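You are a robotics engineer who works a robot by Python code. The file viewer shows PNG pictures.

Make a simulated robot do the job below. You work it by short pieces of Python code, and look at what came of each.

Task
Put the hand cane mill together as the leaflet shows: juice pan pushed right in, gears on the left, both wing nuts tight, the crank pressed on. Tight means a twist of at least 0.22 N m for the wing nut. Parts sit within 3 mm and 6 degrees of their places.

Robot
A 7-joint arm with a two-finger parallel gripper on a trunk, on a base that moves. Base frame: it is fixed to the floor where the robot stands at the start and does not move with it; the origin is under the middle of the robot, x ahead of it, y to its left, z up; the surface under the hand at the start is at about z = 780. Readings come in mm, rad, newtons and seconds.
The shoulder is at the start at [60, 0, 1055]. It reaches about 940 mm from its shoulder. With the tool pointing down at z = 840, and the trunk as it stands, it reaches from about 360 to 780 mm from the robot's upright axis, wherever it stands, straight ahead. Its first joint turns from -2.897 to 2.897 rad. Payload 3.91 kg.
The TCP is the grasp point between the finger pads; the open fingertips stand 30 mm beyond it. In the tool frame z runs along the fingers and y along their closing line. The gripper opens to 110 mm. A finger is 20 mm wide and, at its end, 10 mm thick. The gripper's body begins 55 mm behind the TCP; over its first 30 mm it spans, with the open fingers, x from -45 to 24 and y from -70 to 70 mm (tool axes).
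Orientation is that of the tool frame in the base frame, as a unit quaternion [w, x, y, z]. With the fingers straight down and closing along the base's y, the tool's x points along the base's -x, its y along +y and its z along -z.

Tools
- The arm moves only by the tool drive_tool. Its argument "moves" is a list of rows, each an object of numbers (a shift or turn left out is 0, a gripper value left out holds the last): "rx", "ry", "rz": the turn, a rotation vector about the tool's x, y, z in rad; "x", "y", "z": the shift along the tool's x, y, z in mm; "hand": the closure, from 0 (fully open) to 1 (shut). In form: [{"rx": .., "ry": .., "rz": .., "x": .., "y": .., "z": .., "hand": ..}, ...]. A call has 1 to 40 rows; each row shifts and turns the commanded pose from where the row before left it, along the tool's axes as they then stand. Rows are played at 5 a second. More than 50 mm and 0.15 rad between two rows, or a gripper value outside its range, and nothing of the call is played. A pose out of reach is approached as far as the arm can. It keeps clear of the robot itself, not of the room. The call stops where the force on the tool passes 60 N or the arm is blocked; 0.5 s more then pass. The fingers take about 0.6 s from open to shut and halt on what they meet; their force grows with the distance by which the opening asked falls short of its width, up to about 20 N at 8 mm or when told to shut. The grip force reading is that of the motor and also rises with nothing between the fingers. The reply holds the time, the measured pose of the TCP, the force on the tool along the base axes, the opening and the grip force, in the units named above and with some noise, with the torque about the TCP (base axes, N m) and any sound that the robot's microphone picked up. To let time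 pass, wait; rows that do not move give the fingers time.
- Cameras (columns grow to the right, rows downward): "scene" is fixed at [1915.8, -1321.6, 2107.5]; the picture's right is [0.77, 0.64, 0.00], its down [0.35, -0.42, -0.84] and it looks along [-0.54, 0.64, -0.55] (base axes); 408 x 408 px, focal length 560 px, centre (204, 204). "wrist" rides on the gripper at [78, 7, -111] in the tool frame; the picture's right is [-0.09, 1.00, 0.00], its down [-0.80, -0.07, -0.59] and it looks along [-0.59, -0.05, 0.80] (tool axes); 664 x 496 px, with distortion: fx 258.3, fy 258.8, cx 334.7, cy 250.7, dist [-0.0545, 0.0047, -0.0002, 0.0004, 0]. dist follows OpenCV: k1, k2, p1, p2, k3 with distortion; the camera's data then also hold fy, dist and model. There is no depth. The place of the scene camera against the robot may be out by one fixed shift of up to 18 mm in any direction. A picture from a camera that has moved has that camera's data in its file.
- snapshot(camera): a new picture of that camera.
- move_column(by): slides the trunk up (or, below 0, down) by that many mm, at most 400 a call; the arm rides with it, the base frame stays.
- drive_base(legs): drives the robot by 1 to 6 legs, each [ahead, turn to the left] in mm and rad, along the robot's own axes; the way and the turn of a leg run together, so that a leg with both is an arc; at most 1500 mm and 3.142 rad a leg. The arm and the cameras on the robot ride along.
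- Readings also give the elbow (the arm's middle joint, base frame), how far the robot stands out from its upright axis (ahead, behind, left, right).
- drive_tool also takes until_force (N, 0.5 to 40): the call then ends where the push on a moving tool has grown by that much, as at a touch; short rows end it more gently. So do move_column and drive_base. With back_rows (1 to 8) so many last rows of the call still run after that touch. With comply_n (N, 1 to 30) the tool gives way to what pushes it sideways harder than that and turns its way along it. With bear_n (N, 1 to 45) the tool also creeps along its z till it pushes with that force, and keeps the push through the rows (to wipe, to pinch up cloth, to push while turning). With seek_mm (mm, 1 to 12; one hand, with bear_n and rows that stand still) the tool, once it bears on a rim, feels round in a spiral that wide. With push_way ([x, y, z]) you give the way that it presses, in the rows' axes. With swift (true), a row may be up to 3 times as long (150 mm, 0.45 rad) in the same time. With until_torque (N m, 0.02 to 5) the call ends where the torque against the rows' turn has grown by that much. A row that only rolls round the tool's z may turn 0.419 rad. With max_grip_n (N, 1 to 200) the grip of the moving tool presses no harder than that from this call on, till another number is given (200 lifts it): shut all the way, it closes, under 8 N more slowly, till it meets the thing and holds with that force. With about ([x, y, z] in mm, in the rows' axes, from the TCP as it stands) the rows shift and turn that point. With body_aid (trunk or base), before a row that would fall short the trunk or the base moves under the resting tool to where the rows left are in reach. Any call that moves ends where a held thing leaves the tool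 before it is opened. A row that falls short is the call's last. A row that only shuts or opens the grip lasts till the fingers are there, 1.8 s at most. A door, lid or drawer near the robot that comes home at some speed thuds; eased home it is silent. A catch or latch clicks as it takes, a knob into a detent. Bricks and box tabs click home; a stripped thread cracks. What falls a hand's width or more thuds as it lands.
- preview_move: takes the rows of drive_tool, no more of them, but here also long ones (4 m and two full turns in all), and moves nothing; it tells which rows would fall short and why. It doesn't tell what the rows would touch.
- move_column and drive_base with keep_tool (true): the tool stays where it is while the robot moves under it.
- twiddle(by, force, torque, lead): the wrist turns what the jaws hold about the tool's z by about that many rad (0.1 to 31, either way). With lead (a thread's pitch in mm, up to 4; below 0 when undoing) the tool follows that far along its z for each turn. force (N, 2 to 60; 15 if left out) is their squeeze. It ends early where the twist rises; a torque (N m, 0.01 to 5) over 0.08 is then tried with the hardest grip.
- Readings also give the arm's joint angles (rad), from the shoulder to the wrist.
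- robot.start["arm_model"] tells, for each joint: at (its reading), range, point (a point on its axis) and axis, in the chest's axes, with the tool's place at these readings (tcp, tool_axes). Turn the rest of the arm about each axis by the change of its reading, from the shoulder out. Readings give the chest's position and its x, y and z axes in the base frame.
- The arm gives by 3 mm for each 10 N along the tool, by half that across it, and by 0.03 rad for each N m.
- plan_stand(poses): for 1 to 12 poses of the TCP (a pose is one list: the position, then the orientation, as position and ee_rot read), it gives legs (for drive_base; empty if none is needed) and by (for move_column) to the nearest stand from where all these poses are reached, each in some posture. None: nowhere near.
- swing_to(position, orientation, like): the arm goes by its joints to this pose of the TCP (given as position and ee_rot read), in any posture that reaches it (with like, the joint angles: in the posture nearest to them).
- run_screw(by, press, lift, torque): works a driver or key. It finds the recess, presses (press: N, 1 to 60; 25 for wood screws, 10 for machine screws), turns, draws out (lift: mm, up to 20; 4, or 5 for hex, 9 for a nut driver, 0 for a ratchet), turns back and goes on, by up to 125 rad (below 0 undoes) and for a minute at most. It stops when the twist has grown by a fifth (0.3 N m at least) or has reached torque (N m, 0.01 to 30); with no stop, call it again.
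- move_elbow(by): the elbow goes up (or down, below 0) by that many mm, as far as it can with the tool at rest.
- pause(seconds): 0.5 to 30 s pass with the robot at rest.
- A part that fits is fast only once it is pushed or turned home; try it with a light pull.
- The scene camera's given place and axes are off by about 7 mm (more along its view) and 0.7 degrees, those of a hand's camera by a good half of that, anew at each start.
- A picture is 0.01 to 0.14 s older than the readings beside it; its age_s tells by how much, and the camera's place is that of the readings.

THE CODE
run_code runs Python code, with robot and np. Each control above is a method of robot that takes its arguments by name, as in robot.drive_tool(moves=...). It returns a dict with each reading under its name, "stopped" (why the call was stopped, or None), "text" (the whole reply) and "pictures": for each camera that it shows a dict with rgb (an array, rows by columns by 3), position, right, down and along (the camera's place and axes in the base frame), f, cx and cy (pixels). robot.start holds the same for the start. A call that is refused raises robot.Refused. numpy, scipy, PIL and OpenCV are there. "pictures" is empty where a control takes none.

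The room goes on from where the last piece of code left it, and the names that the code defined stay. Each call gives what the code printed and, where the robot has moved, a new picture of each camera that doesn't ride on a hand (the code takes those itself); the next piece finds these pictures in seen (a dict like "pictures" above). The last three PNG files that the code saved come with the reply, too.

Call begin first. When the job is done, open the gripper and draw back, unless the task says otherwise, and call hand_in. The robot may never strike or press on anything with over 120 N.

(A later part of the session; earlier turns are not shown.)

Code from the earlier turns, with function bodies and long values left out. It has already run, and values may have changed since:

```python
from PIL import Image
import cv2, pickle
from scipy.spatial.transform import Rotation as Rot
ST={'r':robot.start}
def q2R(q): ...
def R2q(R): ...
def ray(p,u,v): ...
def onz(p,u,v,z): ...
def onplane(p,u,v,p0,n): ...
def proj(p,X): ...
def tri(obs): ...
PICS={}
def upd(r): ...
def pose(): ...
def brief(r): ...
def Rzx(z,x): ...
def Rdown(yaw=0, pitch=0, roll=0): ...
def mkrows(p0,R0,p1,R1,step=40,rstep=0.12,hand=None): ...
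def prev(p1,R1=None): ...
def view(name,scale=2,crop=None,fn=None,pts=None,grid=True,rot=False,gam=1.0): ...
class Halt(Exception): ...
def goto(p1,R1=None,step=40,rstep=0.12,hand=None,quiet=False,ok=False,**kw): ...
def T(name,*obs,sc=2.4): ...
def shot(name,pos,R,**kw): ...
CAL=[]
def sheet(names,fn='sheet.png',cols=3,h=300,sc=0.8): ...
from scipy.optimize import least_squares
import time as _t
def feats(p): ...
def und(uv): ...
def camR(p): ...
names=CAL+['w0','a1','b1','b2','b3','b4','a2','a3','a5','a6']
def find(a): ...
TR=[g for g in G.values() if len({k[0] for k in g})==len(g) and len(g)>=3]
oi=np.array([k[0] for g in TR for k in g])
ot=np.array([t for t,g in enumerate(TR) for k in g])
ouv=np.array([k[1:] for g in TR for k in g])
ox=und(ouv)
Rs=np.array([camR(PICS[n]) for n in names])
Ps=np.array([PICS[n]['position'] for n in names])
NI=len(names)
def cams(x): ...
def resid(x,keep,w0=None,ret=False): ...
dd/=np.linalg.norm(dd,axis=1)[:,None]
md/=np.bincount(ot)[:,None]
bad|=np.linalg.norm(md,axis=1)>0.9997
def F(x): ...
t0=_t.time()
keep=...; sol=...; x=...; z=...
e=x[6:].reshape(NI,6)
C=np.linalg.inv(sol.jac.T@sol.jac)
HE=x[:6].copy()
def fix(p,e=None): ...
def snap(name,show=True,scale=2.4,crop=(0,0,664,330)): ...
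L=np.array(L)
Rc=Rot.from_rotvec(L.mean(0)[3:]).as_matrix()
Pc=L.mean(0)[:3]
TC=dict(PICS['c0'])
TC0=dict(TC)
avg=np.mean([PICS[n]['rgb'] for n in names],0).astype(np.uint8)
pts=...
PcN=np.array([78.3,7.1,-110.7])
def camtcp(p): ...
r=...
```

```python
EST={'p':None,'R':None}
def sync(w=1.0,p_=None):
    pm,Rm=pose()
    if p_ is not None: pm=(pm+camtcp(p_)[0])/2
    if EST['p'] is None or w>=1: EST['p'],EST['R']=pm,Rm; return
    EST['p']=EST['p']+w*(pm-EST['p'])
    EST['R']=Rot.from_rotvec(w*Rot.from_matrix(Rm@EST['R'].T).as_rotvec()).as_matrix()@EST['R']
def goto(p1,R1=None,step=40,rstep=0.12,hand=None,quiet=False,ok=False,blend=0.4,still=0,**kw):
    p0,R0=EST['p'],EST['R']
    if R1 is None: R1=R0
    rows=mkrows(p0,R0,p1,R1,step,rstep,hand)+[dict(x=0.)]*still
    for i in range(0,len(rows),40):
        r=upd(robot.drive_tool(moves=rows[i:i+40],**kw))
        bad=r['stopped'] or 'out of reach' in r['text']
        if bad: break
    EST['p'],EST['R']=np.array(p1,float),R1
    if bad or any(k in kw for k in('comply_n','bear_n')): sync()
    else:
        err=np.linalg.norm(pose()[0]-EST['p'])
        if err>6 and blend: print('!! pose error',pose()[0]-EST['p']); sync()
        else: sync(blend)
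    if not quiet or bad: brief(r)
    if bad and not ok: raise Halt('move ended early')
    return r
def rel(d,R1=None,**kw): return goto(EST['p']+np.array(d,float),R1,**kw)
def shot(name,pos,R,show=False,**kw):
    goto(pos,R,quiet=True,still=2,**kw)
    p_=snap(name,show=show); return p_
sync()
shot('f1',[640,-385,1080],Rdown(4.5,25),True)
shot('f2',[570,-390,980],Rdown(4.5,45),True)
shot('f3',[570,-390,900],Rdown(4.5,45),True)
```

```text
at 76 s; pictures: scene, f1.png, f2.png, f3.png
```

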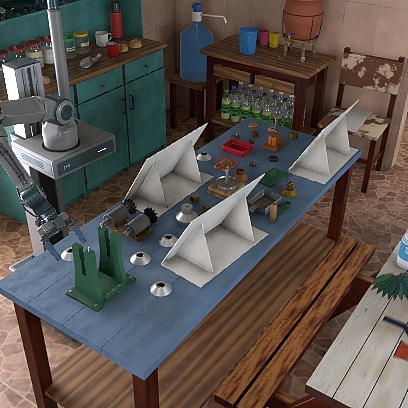

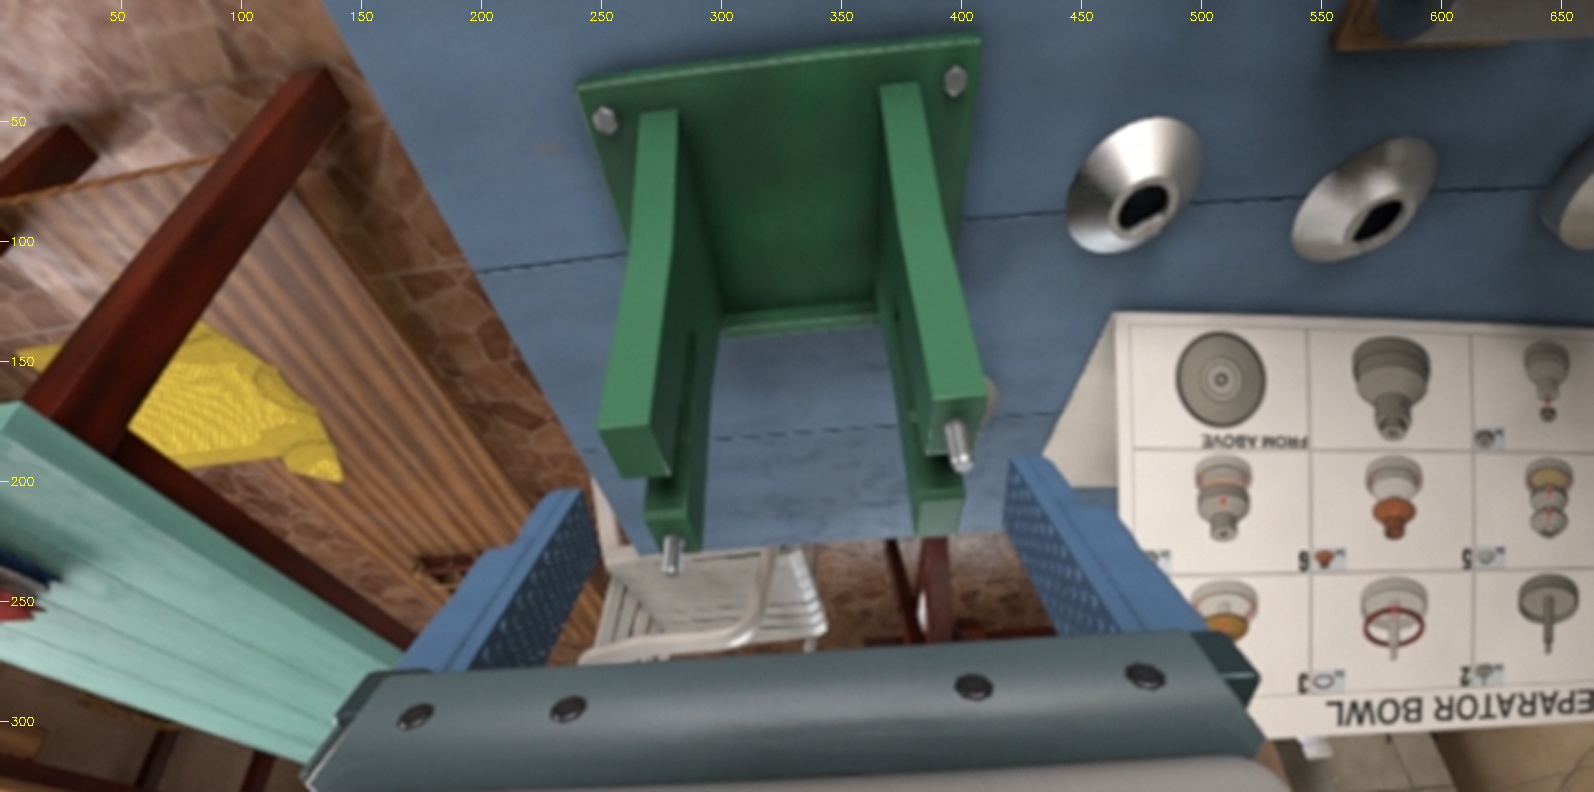

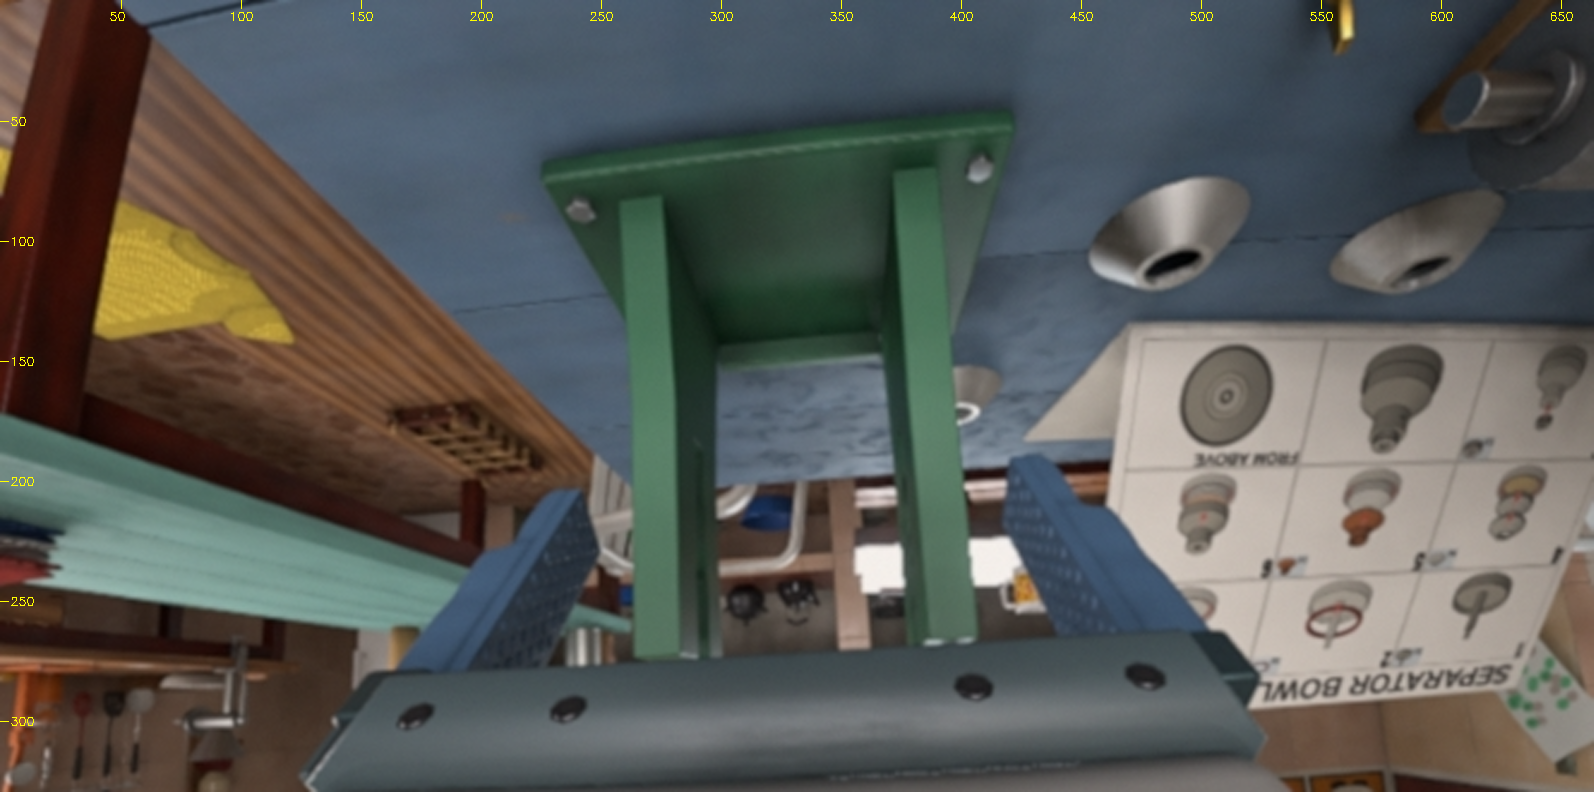

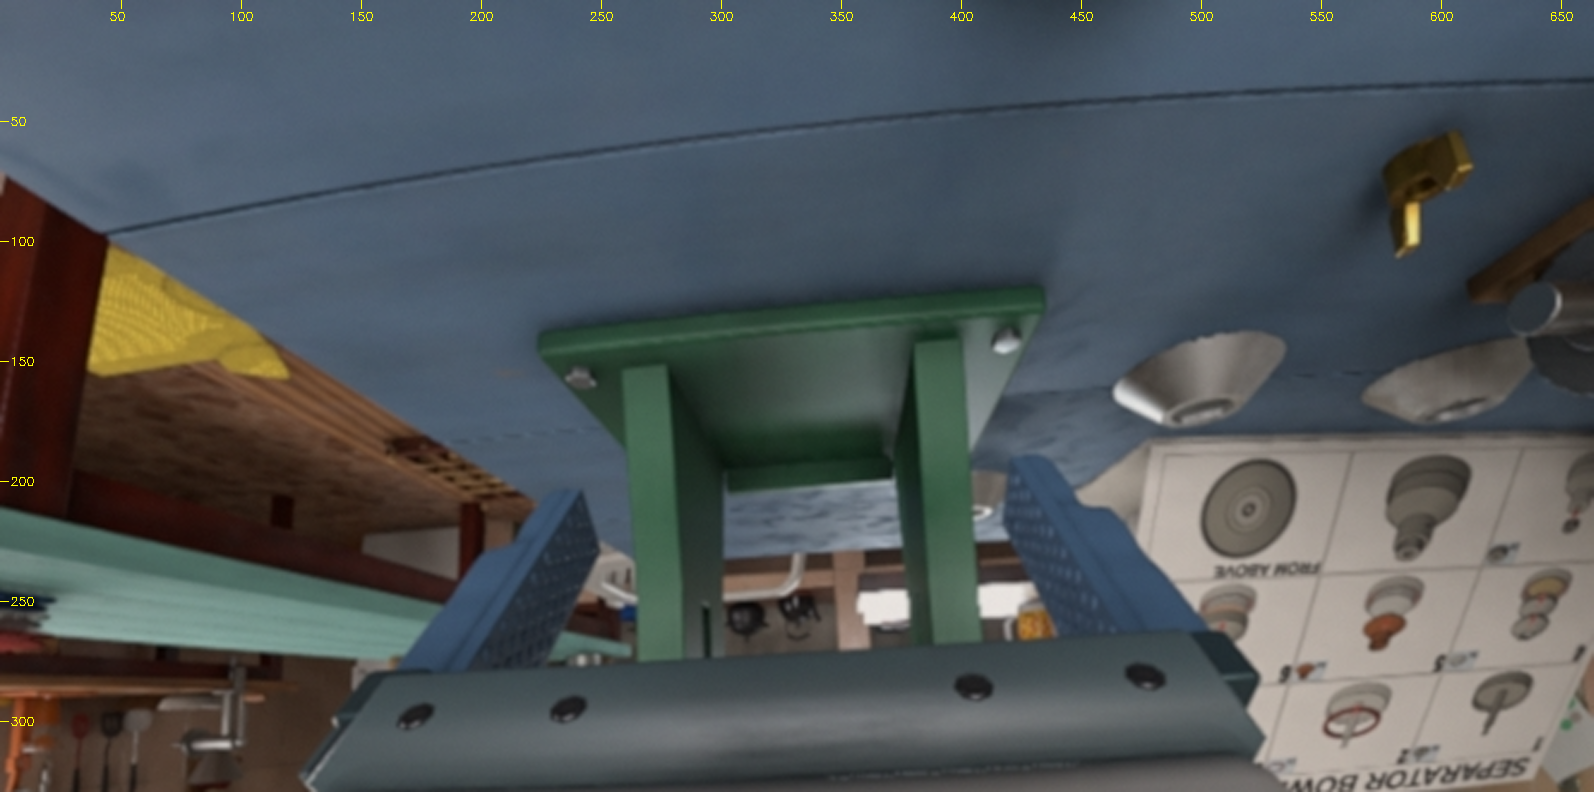

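```python
goto([570,-390,1080],Rdown(4.5,25),quiet=True)
r=upd(robot.move_elbow(by=200)); print(r['joint angles'],r['elbow'])
prev([720,-385,1075],Rdown(4.5,20))
shot('f4',[720,-385,1075],Rdown(4.5,20),True)
shot('f5',[640,-290,1090],Rdown(-60,25),True)
shot('f6',[630,-480,1090],Rdown(30,20,0),True)
print(ST['r']['joint angles'],ST['r']['elbow'])
```

```text
[1.028, 0.686, 0.422, 1.461, 0.08, 0.737, -0.866] [212.1, -222.0, 1406.9]
every row is in reach
t 85.5 pos [630.5, -475.0, 1089.2] q [0.169, -0.244, 0.954, 0.04] F [-1.0, 0.2, 0.7] T [0.0, -0.01, -0.01] w 110.2 gf 0.0 stop None
   > out of reach, approached as far as the arm can: row 14 (row 14: the arm is stretched; short by 4.0 mm and 0.035 rad)
   > joints allow a turn about the tool's z of: [4.189, -1.745]
Traceback (most recent call last):
  File "code19", line 7, in <module>
    shot('f6',[630,-480,1090],Rdown(30,20,0),True)
    ~~~~^^^^^^^^^^^^^^^^^^^^^^^^^^^^^^^^^^^^^^^^^^
  File "code18", line 28, in shot
    goto(pos,R,quiet=True,still=2,**kw)
    ~~~~^^^^^^^^^^^^^^^^^^^^^^^^^^^^^^^
  File "code18", line 24, in goto
    if bad and not ok: raise Halt('move ended early')
                       ^^^^^^^^^^^^^^^^^^^^^^^^^^^^^^
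Halt: move ended early
at 85 s; pictures: scene, f4.png, f5.png
```

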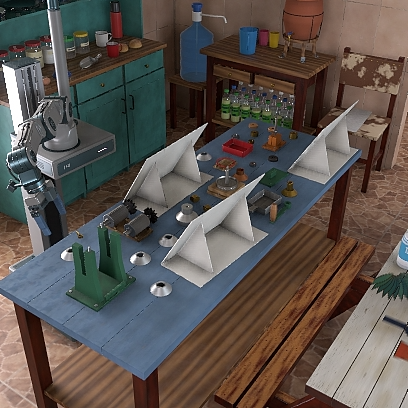

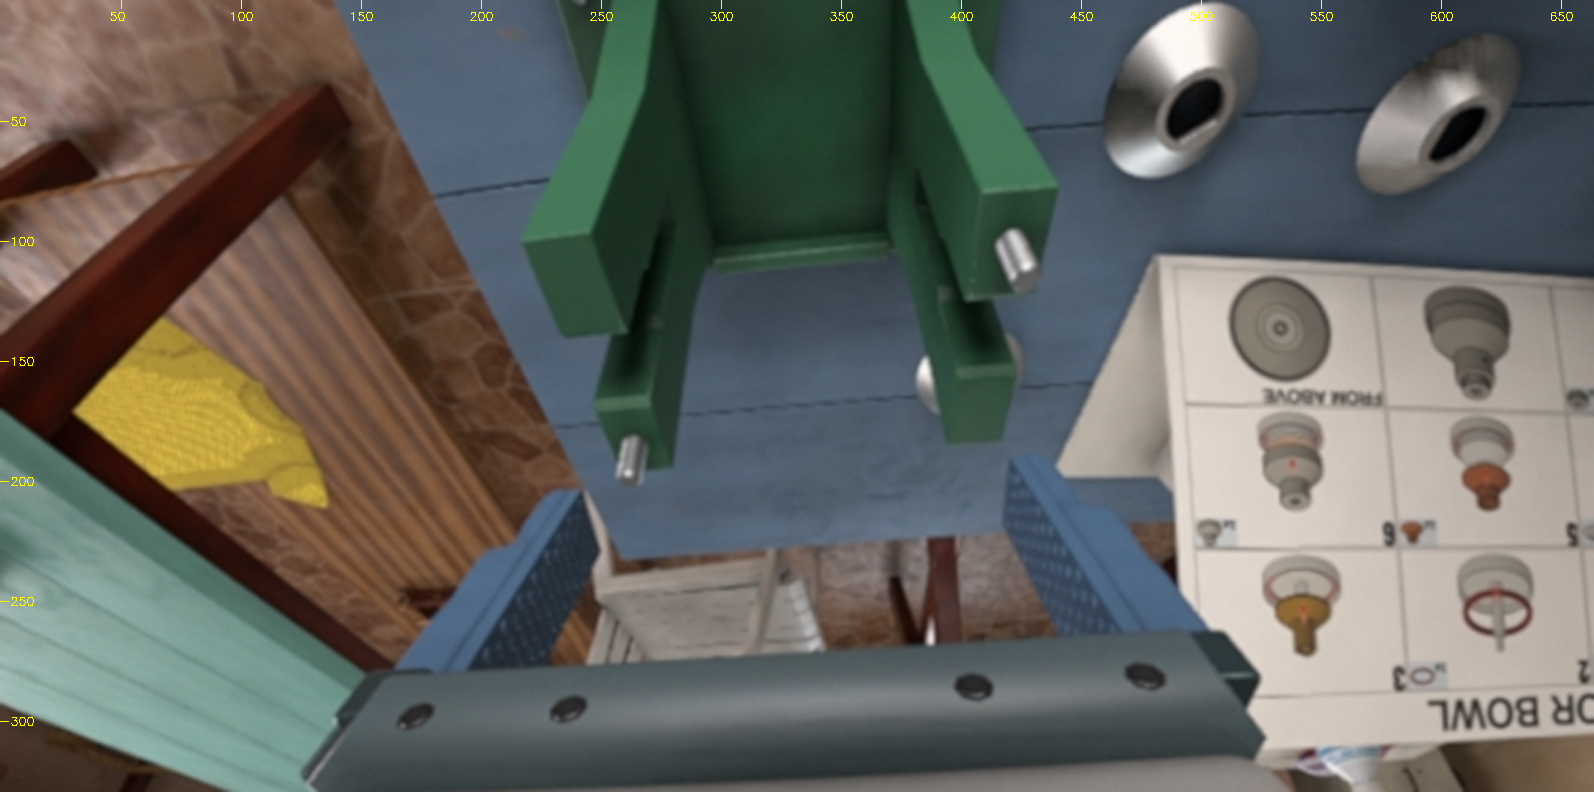

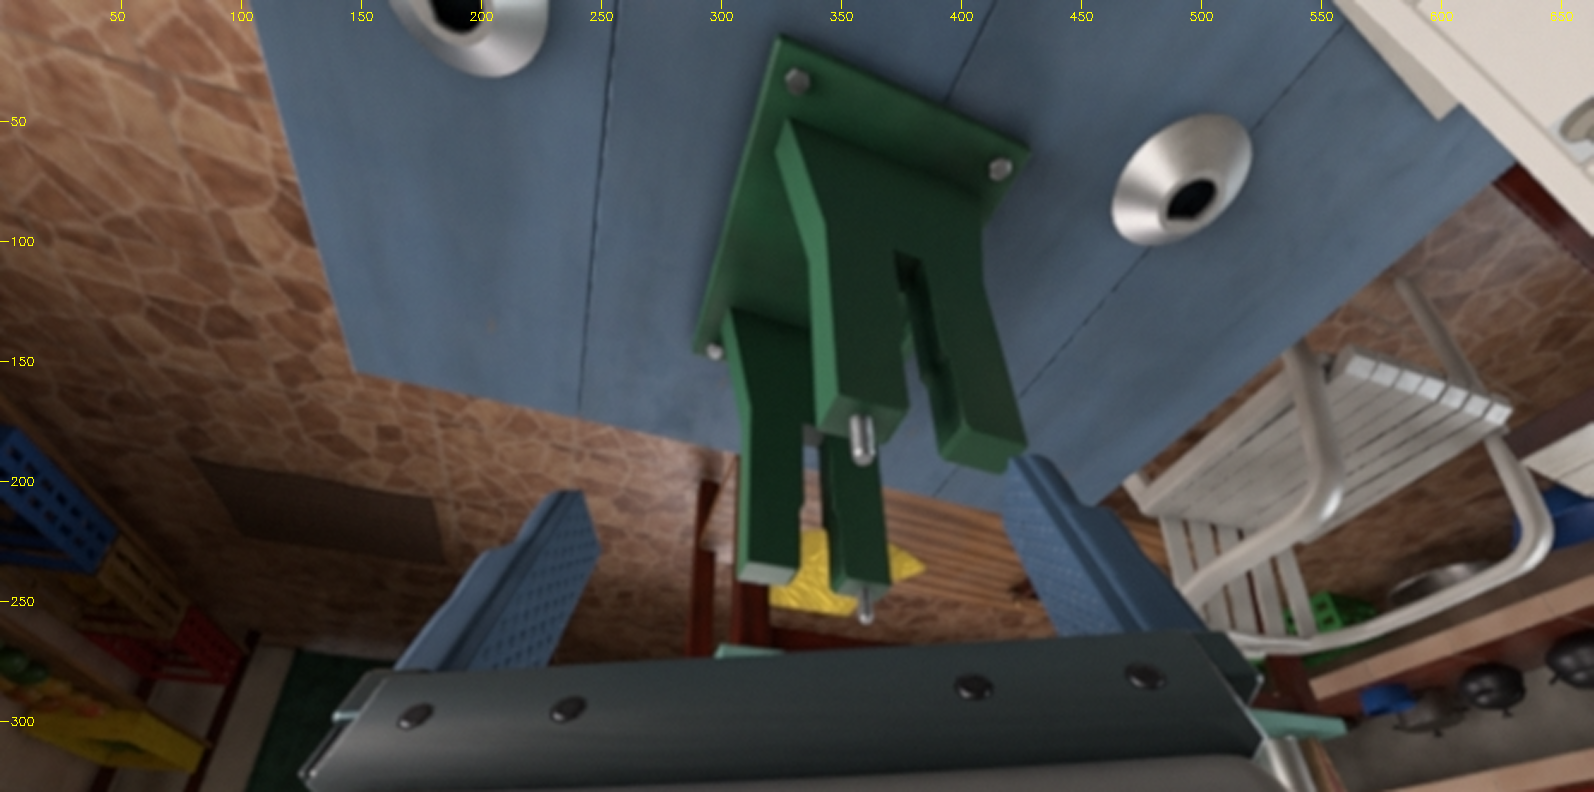

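```python
snap('f6',show=False)
goto([640,-290,1090],Rdown(-60,25),quiet=True)
prev([680,-240,1020],Rdown(-85.5,45))
shot('f7',[680,-240,1020],Rdown(-85.5,45),True)
print(ST['r']['joint angles'],ST['r']['elbow'])
view('f6',scale=2.4,crop=(0,0,664,330))
```

```text
every row is in reach
[-0.239, 0.995, -0.696, 1.342, -0.286, 0.766, 1.555] [391.1, 56.9, 1317.4]
at 90 s; pictures: scene, f7.png, f6.png
```

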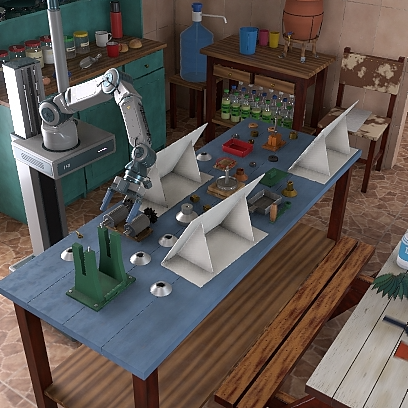

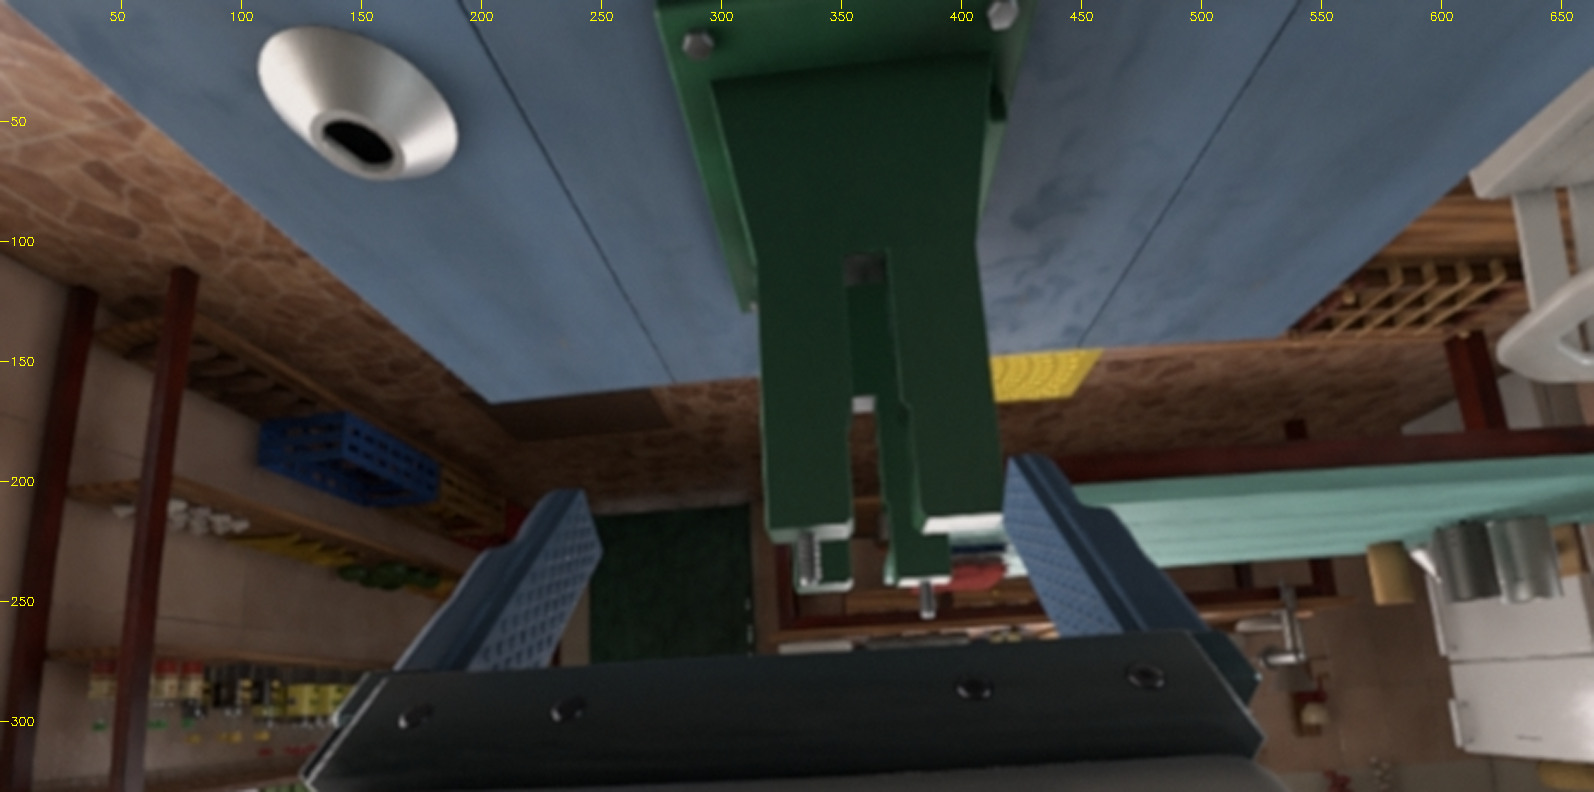

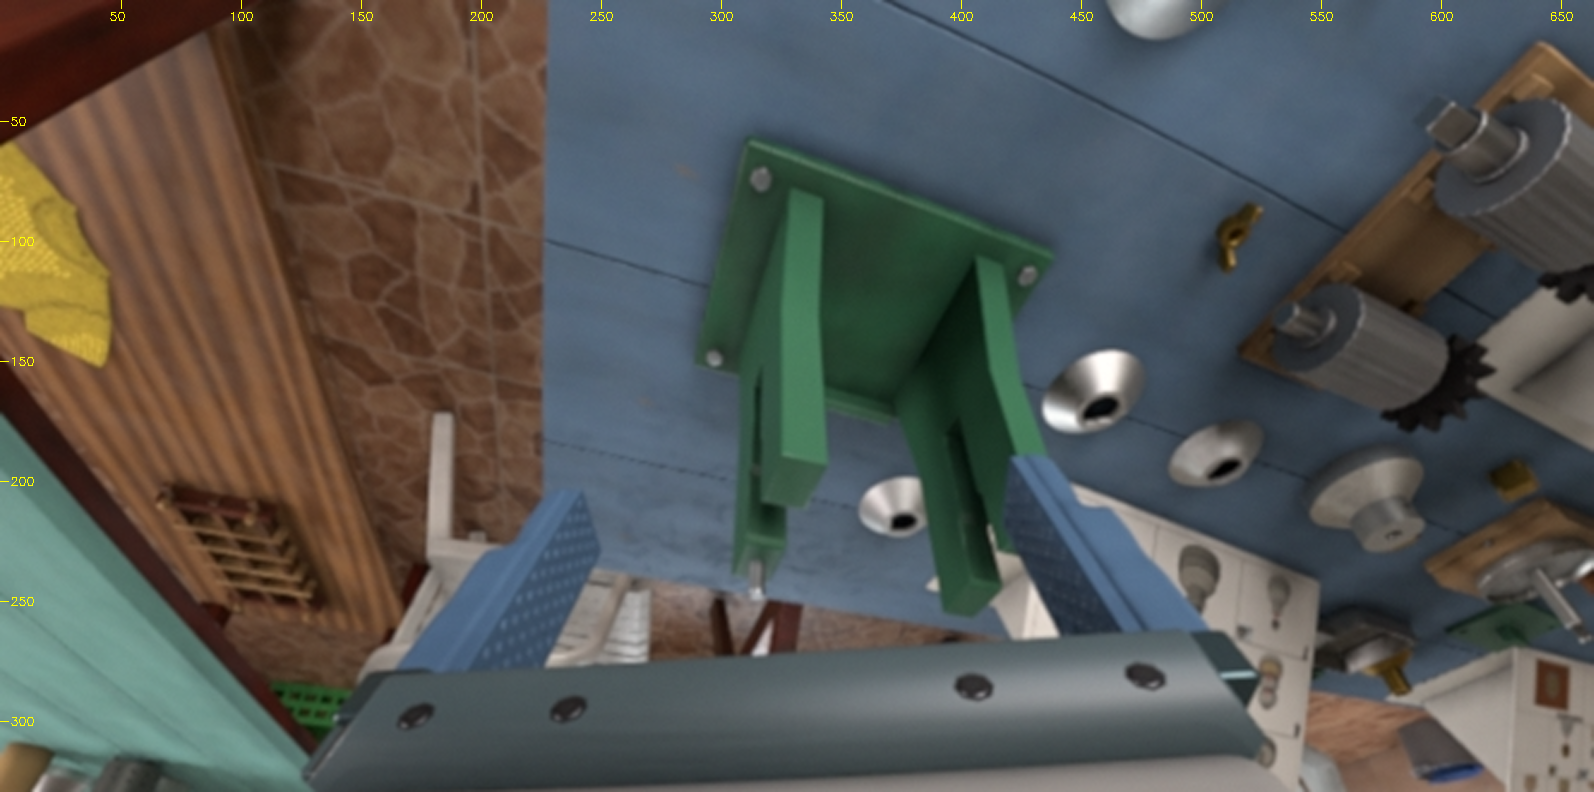

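```python
goto([640,-270,1100],Rdown(-50,20),quiet=True)
# params: cx,cy,yaw, zplate, hx,hy (plate half), yi,yo (post inner/outer), xb (post half length at base), xt (at top), ztop, xc (chamfer edge), bx,by (bolts), zb, sx,sy,sz(stud tip)
FP=dict(cx=717,cy=-382,yaw=4.5,zp=790,hx=72,hy=98,yi=49,yo=68,xb=55,xt=38,zt=985,xc=13,bx=60,by=86,zb=794,sx=27,sy=58,sz=1003,zs=880,xs=9,zk=885)
def Fpt(k,P):
    t,sx,sy=k
    d={'plate':(P['hx'],P['hy'],P['zp']),'bi':(P['xb'],P['yi'],P['zp']),'bo':(P['xb'],P['yo'],P['zp']),'ti':(P['xt'],P['yi'],P['zt']),'to':(P['xt'],P['yo'],P['zt']),
       'ci':(P['xc'],P['yi'],P['zt']),'co':(P['xc'],P['yo'],P['zt']),'bolt':(P['bx'],P['by'],P['zb']),'stud':(P['sx'],P['sy'],P['sz']),'so':(P['xs'],P['yo'],P['zs']),'si':(P['xs'],P['yi'],P['zs']),'ko':(P['xt'],P['yo'],P['zk'])}[t]
    return FW([sx*d[0],sy*d[1],d[2]],P)
def FW(v,P=None):
    P=P or FP; a=np.radians(P['yaw']); v=np.array(v,float)
    return np.stack([P['cx']+np.cos(a)*v[...,0]-np.sin(a)*v[...,1],P['cy']+np.sin(a)*v[...,0]+np.cos(a)*v[...,1],v[...,2]],-1)
def FI(v,P=None):
    P=P or FP; a=np.radians(P['yaw']); v=np.array(v,float); dx=v[...,0]-P['cx'];dy=v[...,1]-P['cy']
    return np.stack([np.cos(a)*dx+np.sin(a)*dy,-np.sin(a)*dx+np.cos(a)*dy,v[...,2]],-1)
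OB={'f4':[(('to',-1,-1),523,241),(('ti',-1,-1),591,233),(('co',-1,-1),562,337),(('ci',-1,-1),626,333),(('co',1,-1),597,411),(('ci',1,-1),649,408),(('ti',1,-1),673,466),
 (('ti',-1,1),981,191),(('to',-1,1),1056,184),(('ci',-1,1),967,299),(('ci',1,1),956,379),(('co',1,1),1015,375),(('ti',1,1),947,442),(('to',1,1),1002,439),(('stud',-1,1),1023,278),(('stud',1,-1),629,474)],
 'f1':[(('plate',-1,-1),578,89),(('plate',-1,1),982,39),(('bo',-1,-1),640,113),(('bi',-1,-1),678,109),(('bi',-1,1),879,87),(('bo',-1,1),918,83),(('to',-1,-1),598,430),(('ti',-1,-1),648,426),(('ti',-1,1),932,400),(('to',-1,1),985,396),(('bolt',-1,-1),604,121),(('bolt',-1,1),955,81),(('stud',-1,1),963,464),(('stud',1,-1),672,568),(('ti',1,1),915,535),(('to',1,1),958,533)],
 'f2':[(('plate',-1,-1),542,181),(('plate',-1,1),1015,126),(('bo',-1,-1),620,200),(('bi',-1,-1),662,196),(('bi',-1,1),894,171),(('bo',-1,1),936,166),(('bolt',-1,-1),580,211),(('bolt',-1,1),980,170)],
 'f3':[(('plate',-1,-1),538,353),(('plate',-1,1),1045,308),(('bo',-1,-1),622,369),(('bi',-1,-1),667,365),(('bi',-1,1),915,342),(('bo',-1,1),961,338),(('bolt',-1,-1),580,380),(('bolt',-1,1),1007,343)],
 'f5':[(('plate',-1,1),781,36),(('plate',1,1),1031,149),(('plate',-1,-1),693,351),(('bolt',-1,1),797,81),(('bolt',1,1),1000,168),(('bolt',-1,-1),714,351),(('bo',-1,1),791,119),(('bi',-1,1),775,153),(('to',1,1),1027,447),(('ti',1,1),1003,474),(('co',1,1),968,429),(('to',-1,1),839,386),(('co',-1,1),907,410),(('stud',-1,1),864,456),(('stud',1,-1),866,617),(('to',-1,-1),740,581),(('so',-1,1),893,250),(('so',1,1),920,259)],
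 'f7':[(('bolt',-1,1),698,44),(('bolt',1,1),1003,13),(('bo',-1,1),713,83),(('bo',1,1),990,55),(('to',-1,1),769,529),(('co',-1,1),846,524),(('co',1,1),927,518),(('so',-1,1),842,255),(('so',1,1),886,251),(('si',-1,-1),851,398),(('si',1,-1),875,396),(('ko',1,1),975,243),(('ko',-1,1),758,262),(('stud',1,-1),928,613),(('stud',-1,1),811,581)],
 'f6':[(('plate',-1,-1),750,141),(('plate',-1,1),1053,258),(('plate',1,-1),696,362),(('bolt',-1,-1),761,180),(('bolt',-1,1),1027,275),(('bolt',1,-1),714,358),(('bo',-1,-1),791,188),(('bi',-1,-1),823,200),(('bi',-1,1),976,256),(('bo',-1,1),1003,266),(('to',-1,-1),782,455),(('ti',-1,-1),827,464),(('stud',1,-1),757,593)]}
keys=list(FP)
def fr(x):
    P=dict(zip(keys,x)); out=[]
    for n,L in OB.items():
        for k,u,v in L: out.append(proj(PICS[n],Fpt(k,P))-[(u+.5)/2.4-.5,(v+.5)/2.4-.5])
    return np.ravel(out)
sol=least_squares(fr,[FP[k] for k in keys],loss='soft_l1'); FP=dict(zip(keys,sol.x)); print({k:round(float(v),2) for k,v in FP.items()})
rr=sol.fun.reshape(-1,2); i=0
for n,L in OB.items(): print(n,rr[i:i+len(L)].mean(0),rr[i:i+len(L)].std(0)); i+=len(L)
def lines(name,segs,scale=4,crop=None,fn=None,col=(255,0,0),gam=0.7):
    view(name,scale=scale,crop=crop,fn='_t.png',gam=gam); a=np.array(Image.open('_t.png')); import os; os.remove('_t.png')
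    p_=PICS[name] if isinstance(name,str) else name; x0,y0=(max(0,int(crop[0])),max(0,int(crop[1]))) if crop else (0,0)
    for A,B in segs:
        uv=proj(p_,np.linspace(A,B,8)); uv=(uv-[x0,y0]+.5)*scale-.5
        cv2.polylines(a,[np.round(uv*16).astype(np.int32)],False,col,1,cv2.LINE_AA,4)
    Image.fromarray(a).save(fn or name+'_o.png')
def poly(pts,closed=True): return [(pts[i],pts[(i+1)%len(pts)]) for i in range(len(pts)-(0 if closed else 1))]
def framesegs(P=None):
    P=P or FP; S=poly([FW([sx*P['hx'],sy*P['hy'],P['zp']],P) for sx,sy in[(1,1),(1,-1),(-1,-1),(-1,1)]])
    half=[(P['xb'],P['zp']),(P['xt'],P['zk']),(P['xt'],P['zt']),(P['xc'],P['zt']),(P['xs'],P['zs'])]
    prof=half+[(-x,z) for x,z in half[::-1]]
    for y in (P['yi'],P['yo'],-P['yi'],-P['yo']): S+=poly([FW([x,y,z],P) for x,z in prof])
    for s_ in (1,-1): S.append((FW([-s_*P['sx'],s_*P['sy'],P['zt']],P),FW([-s_*P['sx'],s_*P['sy'],P['sz']],P)))
    return S
lines('f7',framesegs(),scale=5,crop=(260,0,460,270)); lines('f4',framesegs(),scale=5,crop=(200,0,460,220))
view('f7',scale=8,crop=(300,90,430,265),gam=0.55)
```

```text
{'cx': 721.44, 'cy': -381.17, 'yaw': 5.03, 'zp': 791.77, 'hx': 73.48, 'hy': 98.09, 'yi': 49.9, 'yo': 68.73, 'xb': 58.23, 'xt': 42.0, 'zt': 992.04, 'xc': 13.8, 'bx': 59.63, 'by': 86.78, 'zb': 796.38, 'sx': 28.11, 'sy': 59.06, 'sz': 1009.89, 'zs': 884.85, 'xs': 7.53, 'zk': 883.87}
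f4 [-0.089  0.508] [0.534 0.789]
f1 [ 0.185 -1.17 ] [0.639 0.592]
f2 [-0.021  0.865] [0.483 0.617]
f3 [-0.733 -0.061] [0.464 0.54 ]
f5 [-0.872 -0.659] [0.605 1.04 ]
f7 [ 0.484 -0.234] [0.745 0.871]
f6 [-0.245  0.934] [0.579 0.517]
at 92 s; pictures: scene, f7_o.png, f4_o.png, f7.png
```

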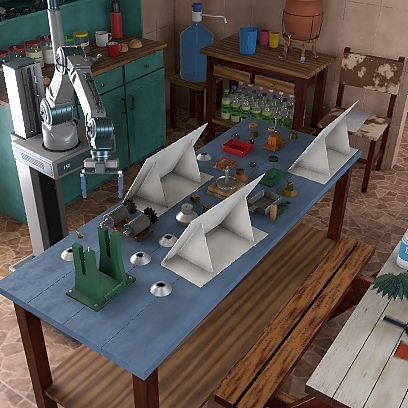

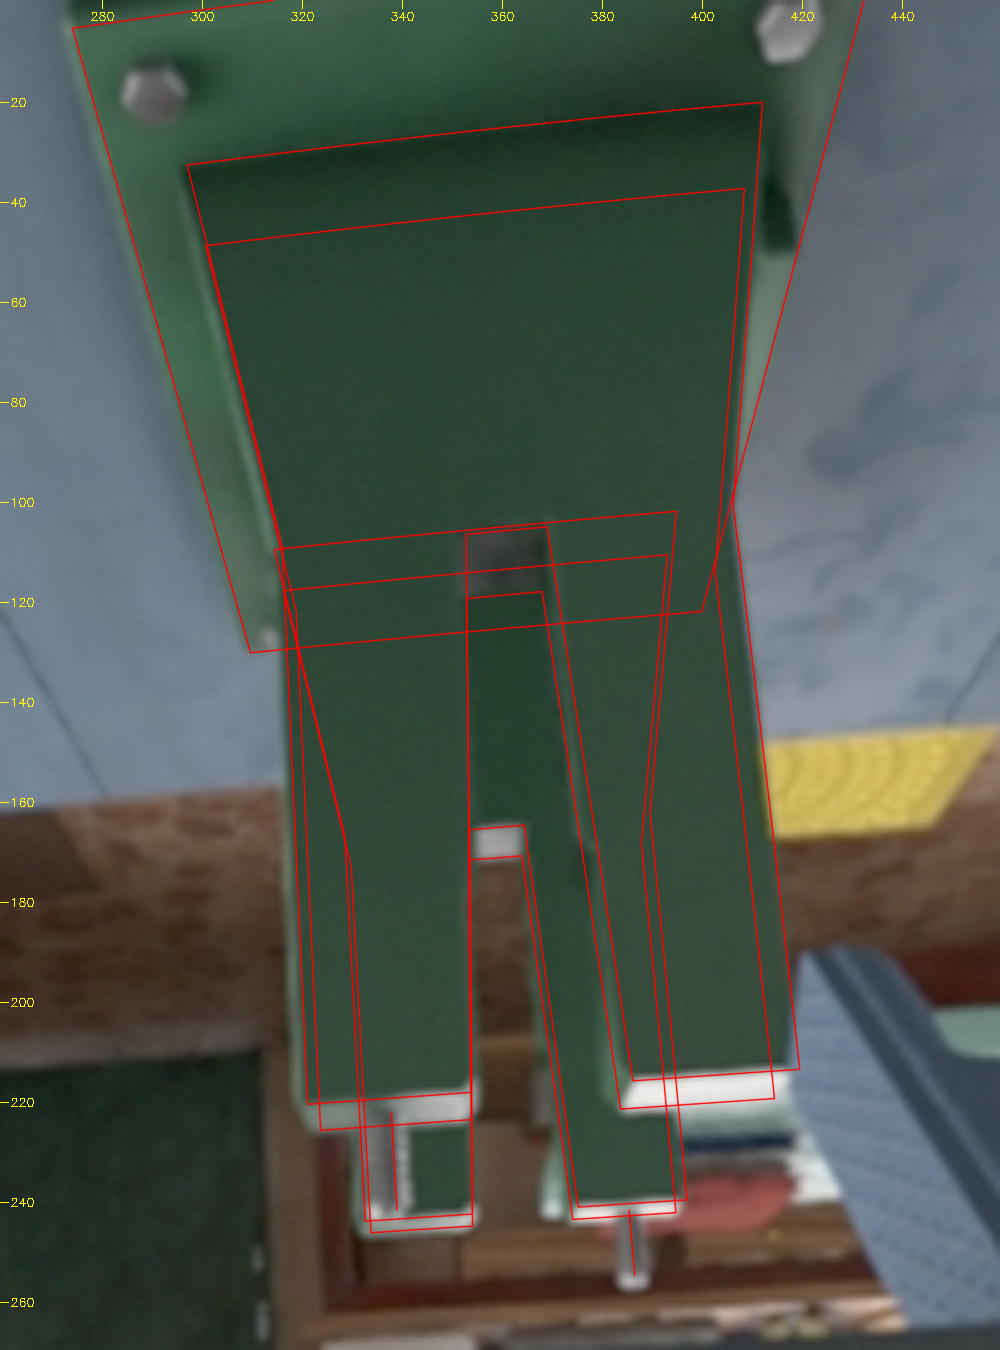

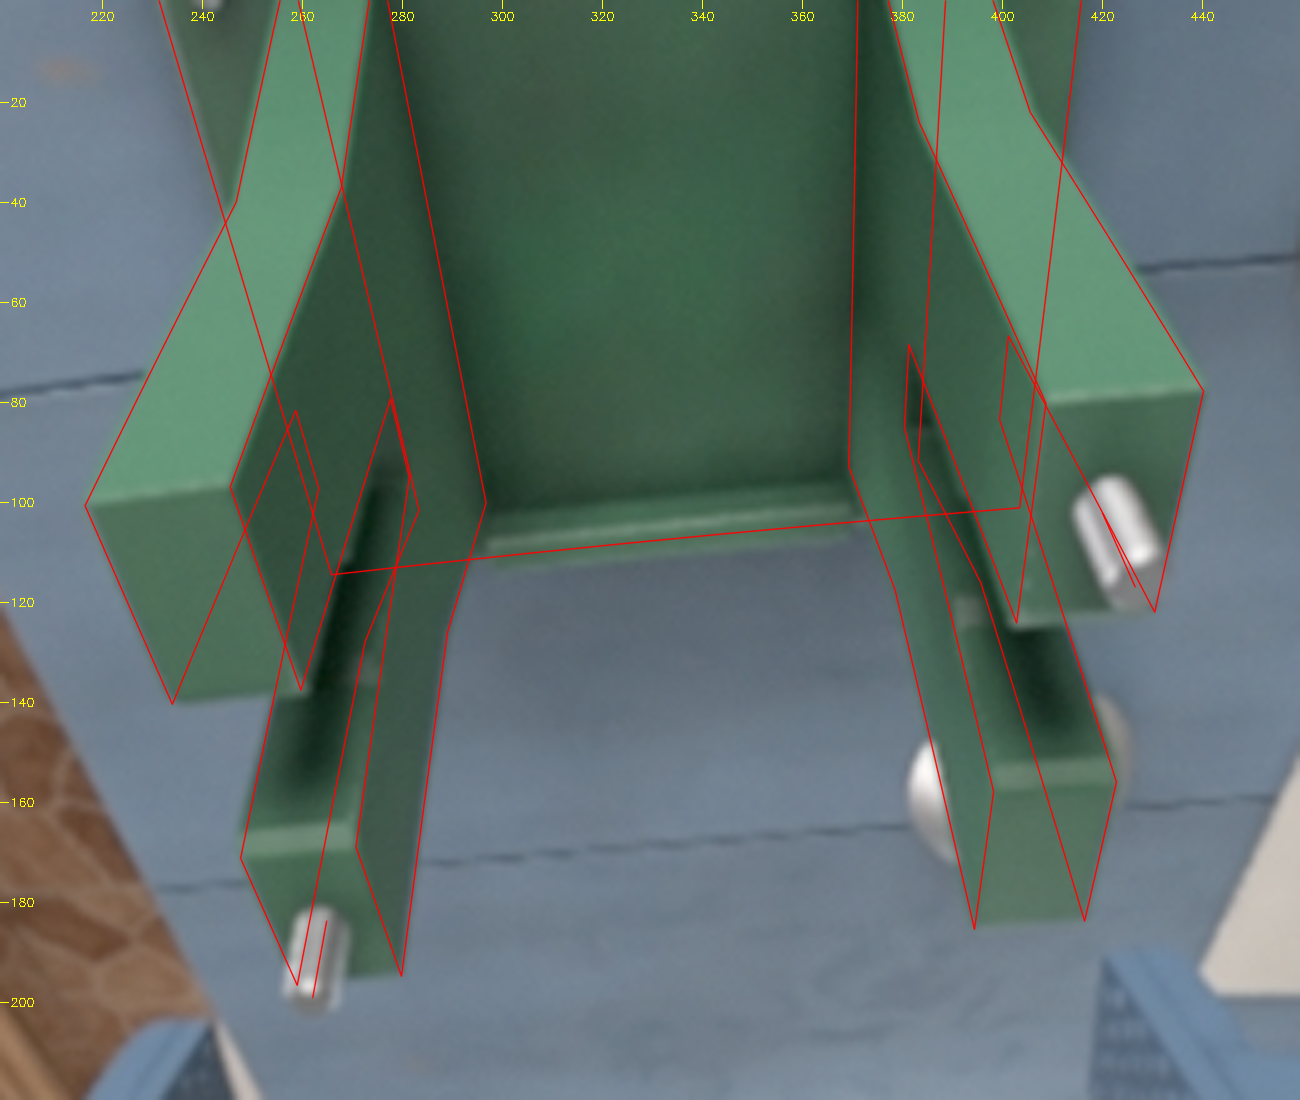

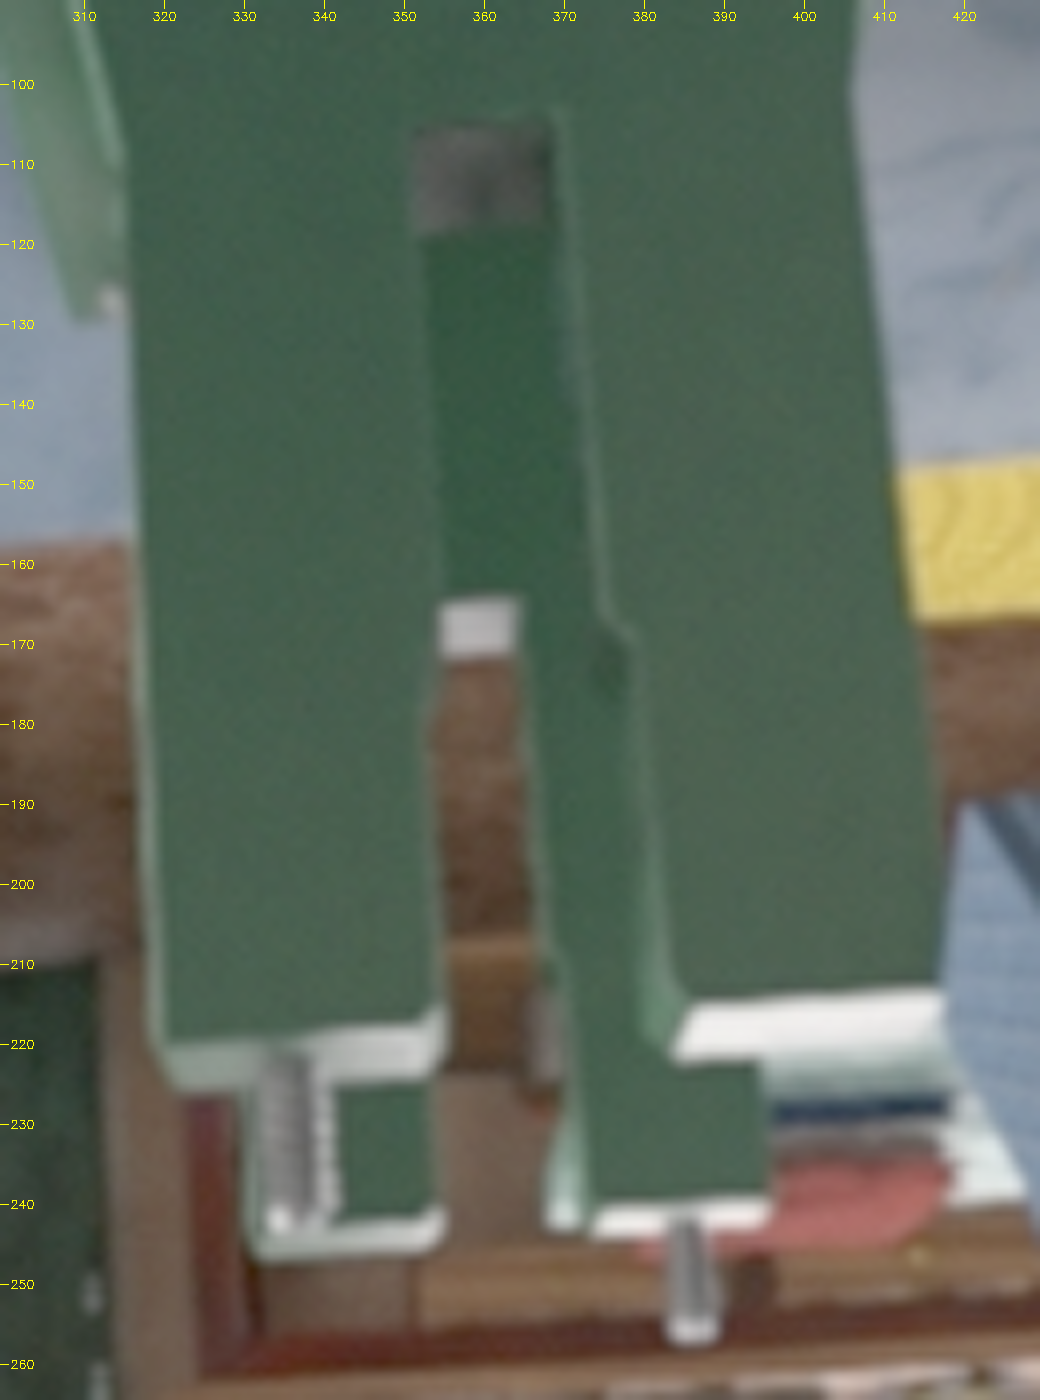

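```python
print(onplane(PICS['f7'],375,167,FW([0,FP['yo'],0]),[-np.sin(.0878),np.cos(.0878),0]))
for uv in [(375,166),(378.5,170),(382.5,211),(385.5,215),(369,104),(351,106),(354.5,165),(353,175),(354.5,215)]:
    print(uv,FI(onplane(PICS['f7'],*uv,FW([0,FP['yo'],0]),[-np.sin(.0878),np.cos(.0878),0])))
goto([500,-100,1180],Rdown(0,0),quiet=True)
shot('r1',[380,250,1200],Rdown(90,25),True)
print(ST['r']['joint angles'],ST['r']['elbow'])
shot('r2',[350,330,1200],Rdown(130,30),True)
print(ST['r']['joint angles'],ST['r']['elbow'])
```

```text
[ 723.378 -312.001  947.159]
(375, 166) [  8.078  68.733 946.217]
(378.5, 170) [ 10.82   68.733 950.235]
(382.5, 211) [ 11.14   68.733 987.711]
(385.5, 215) [ 13.378  68.733 991.411]
(369, 104) [  7.709  68.733 883.954]
(351, 106) [ -9.065  68.733 884.283]
(354.5, 165) [ -9.861  68.733 943.687]
(353, 175) [-11.813  68.733 953.003]
(354.5, 215) [-12.923  68.733 989.464]
[0.002, -0.016, 0.469, 2.068, 0.497, 0.942, -1.37] [88.5, 18.2, 1516.1]
[-0.068, 0.216, 0.632, 1.857, 0.433, 1.148, -1.765] [170.3, 26.5, 1501.9]
at 99 s; pictures: scene, r1.png, r2.png
```

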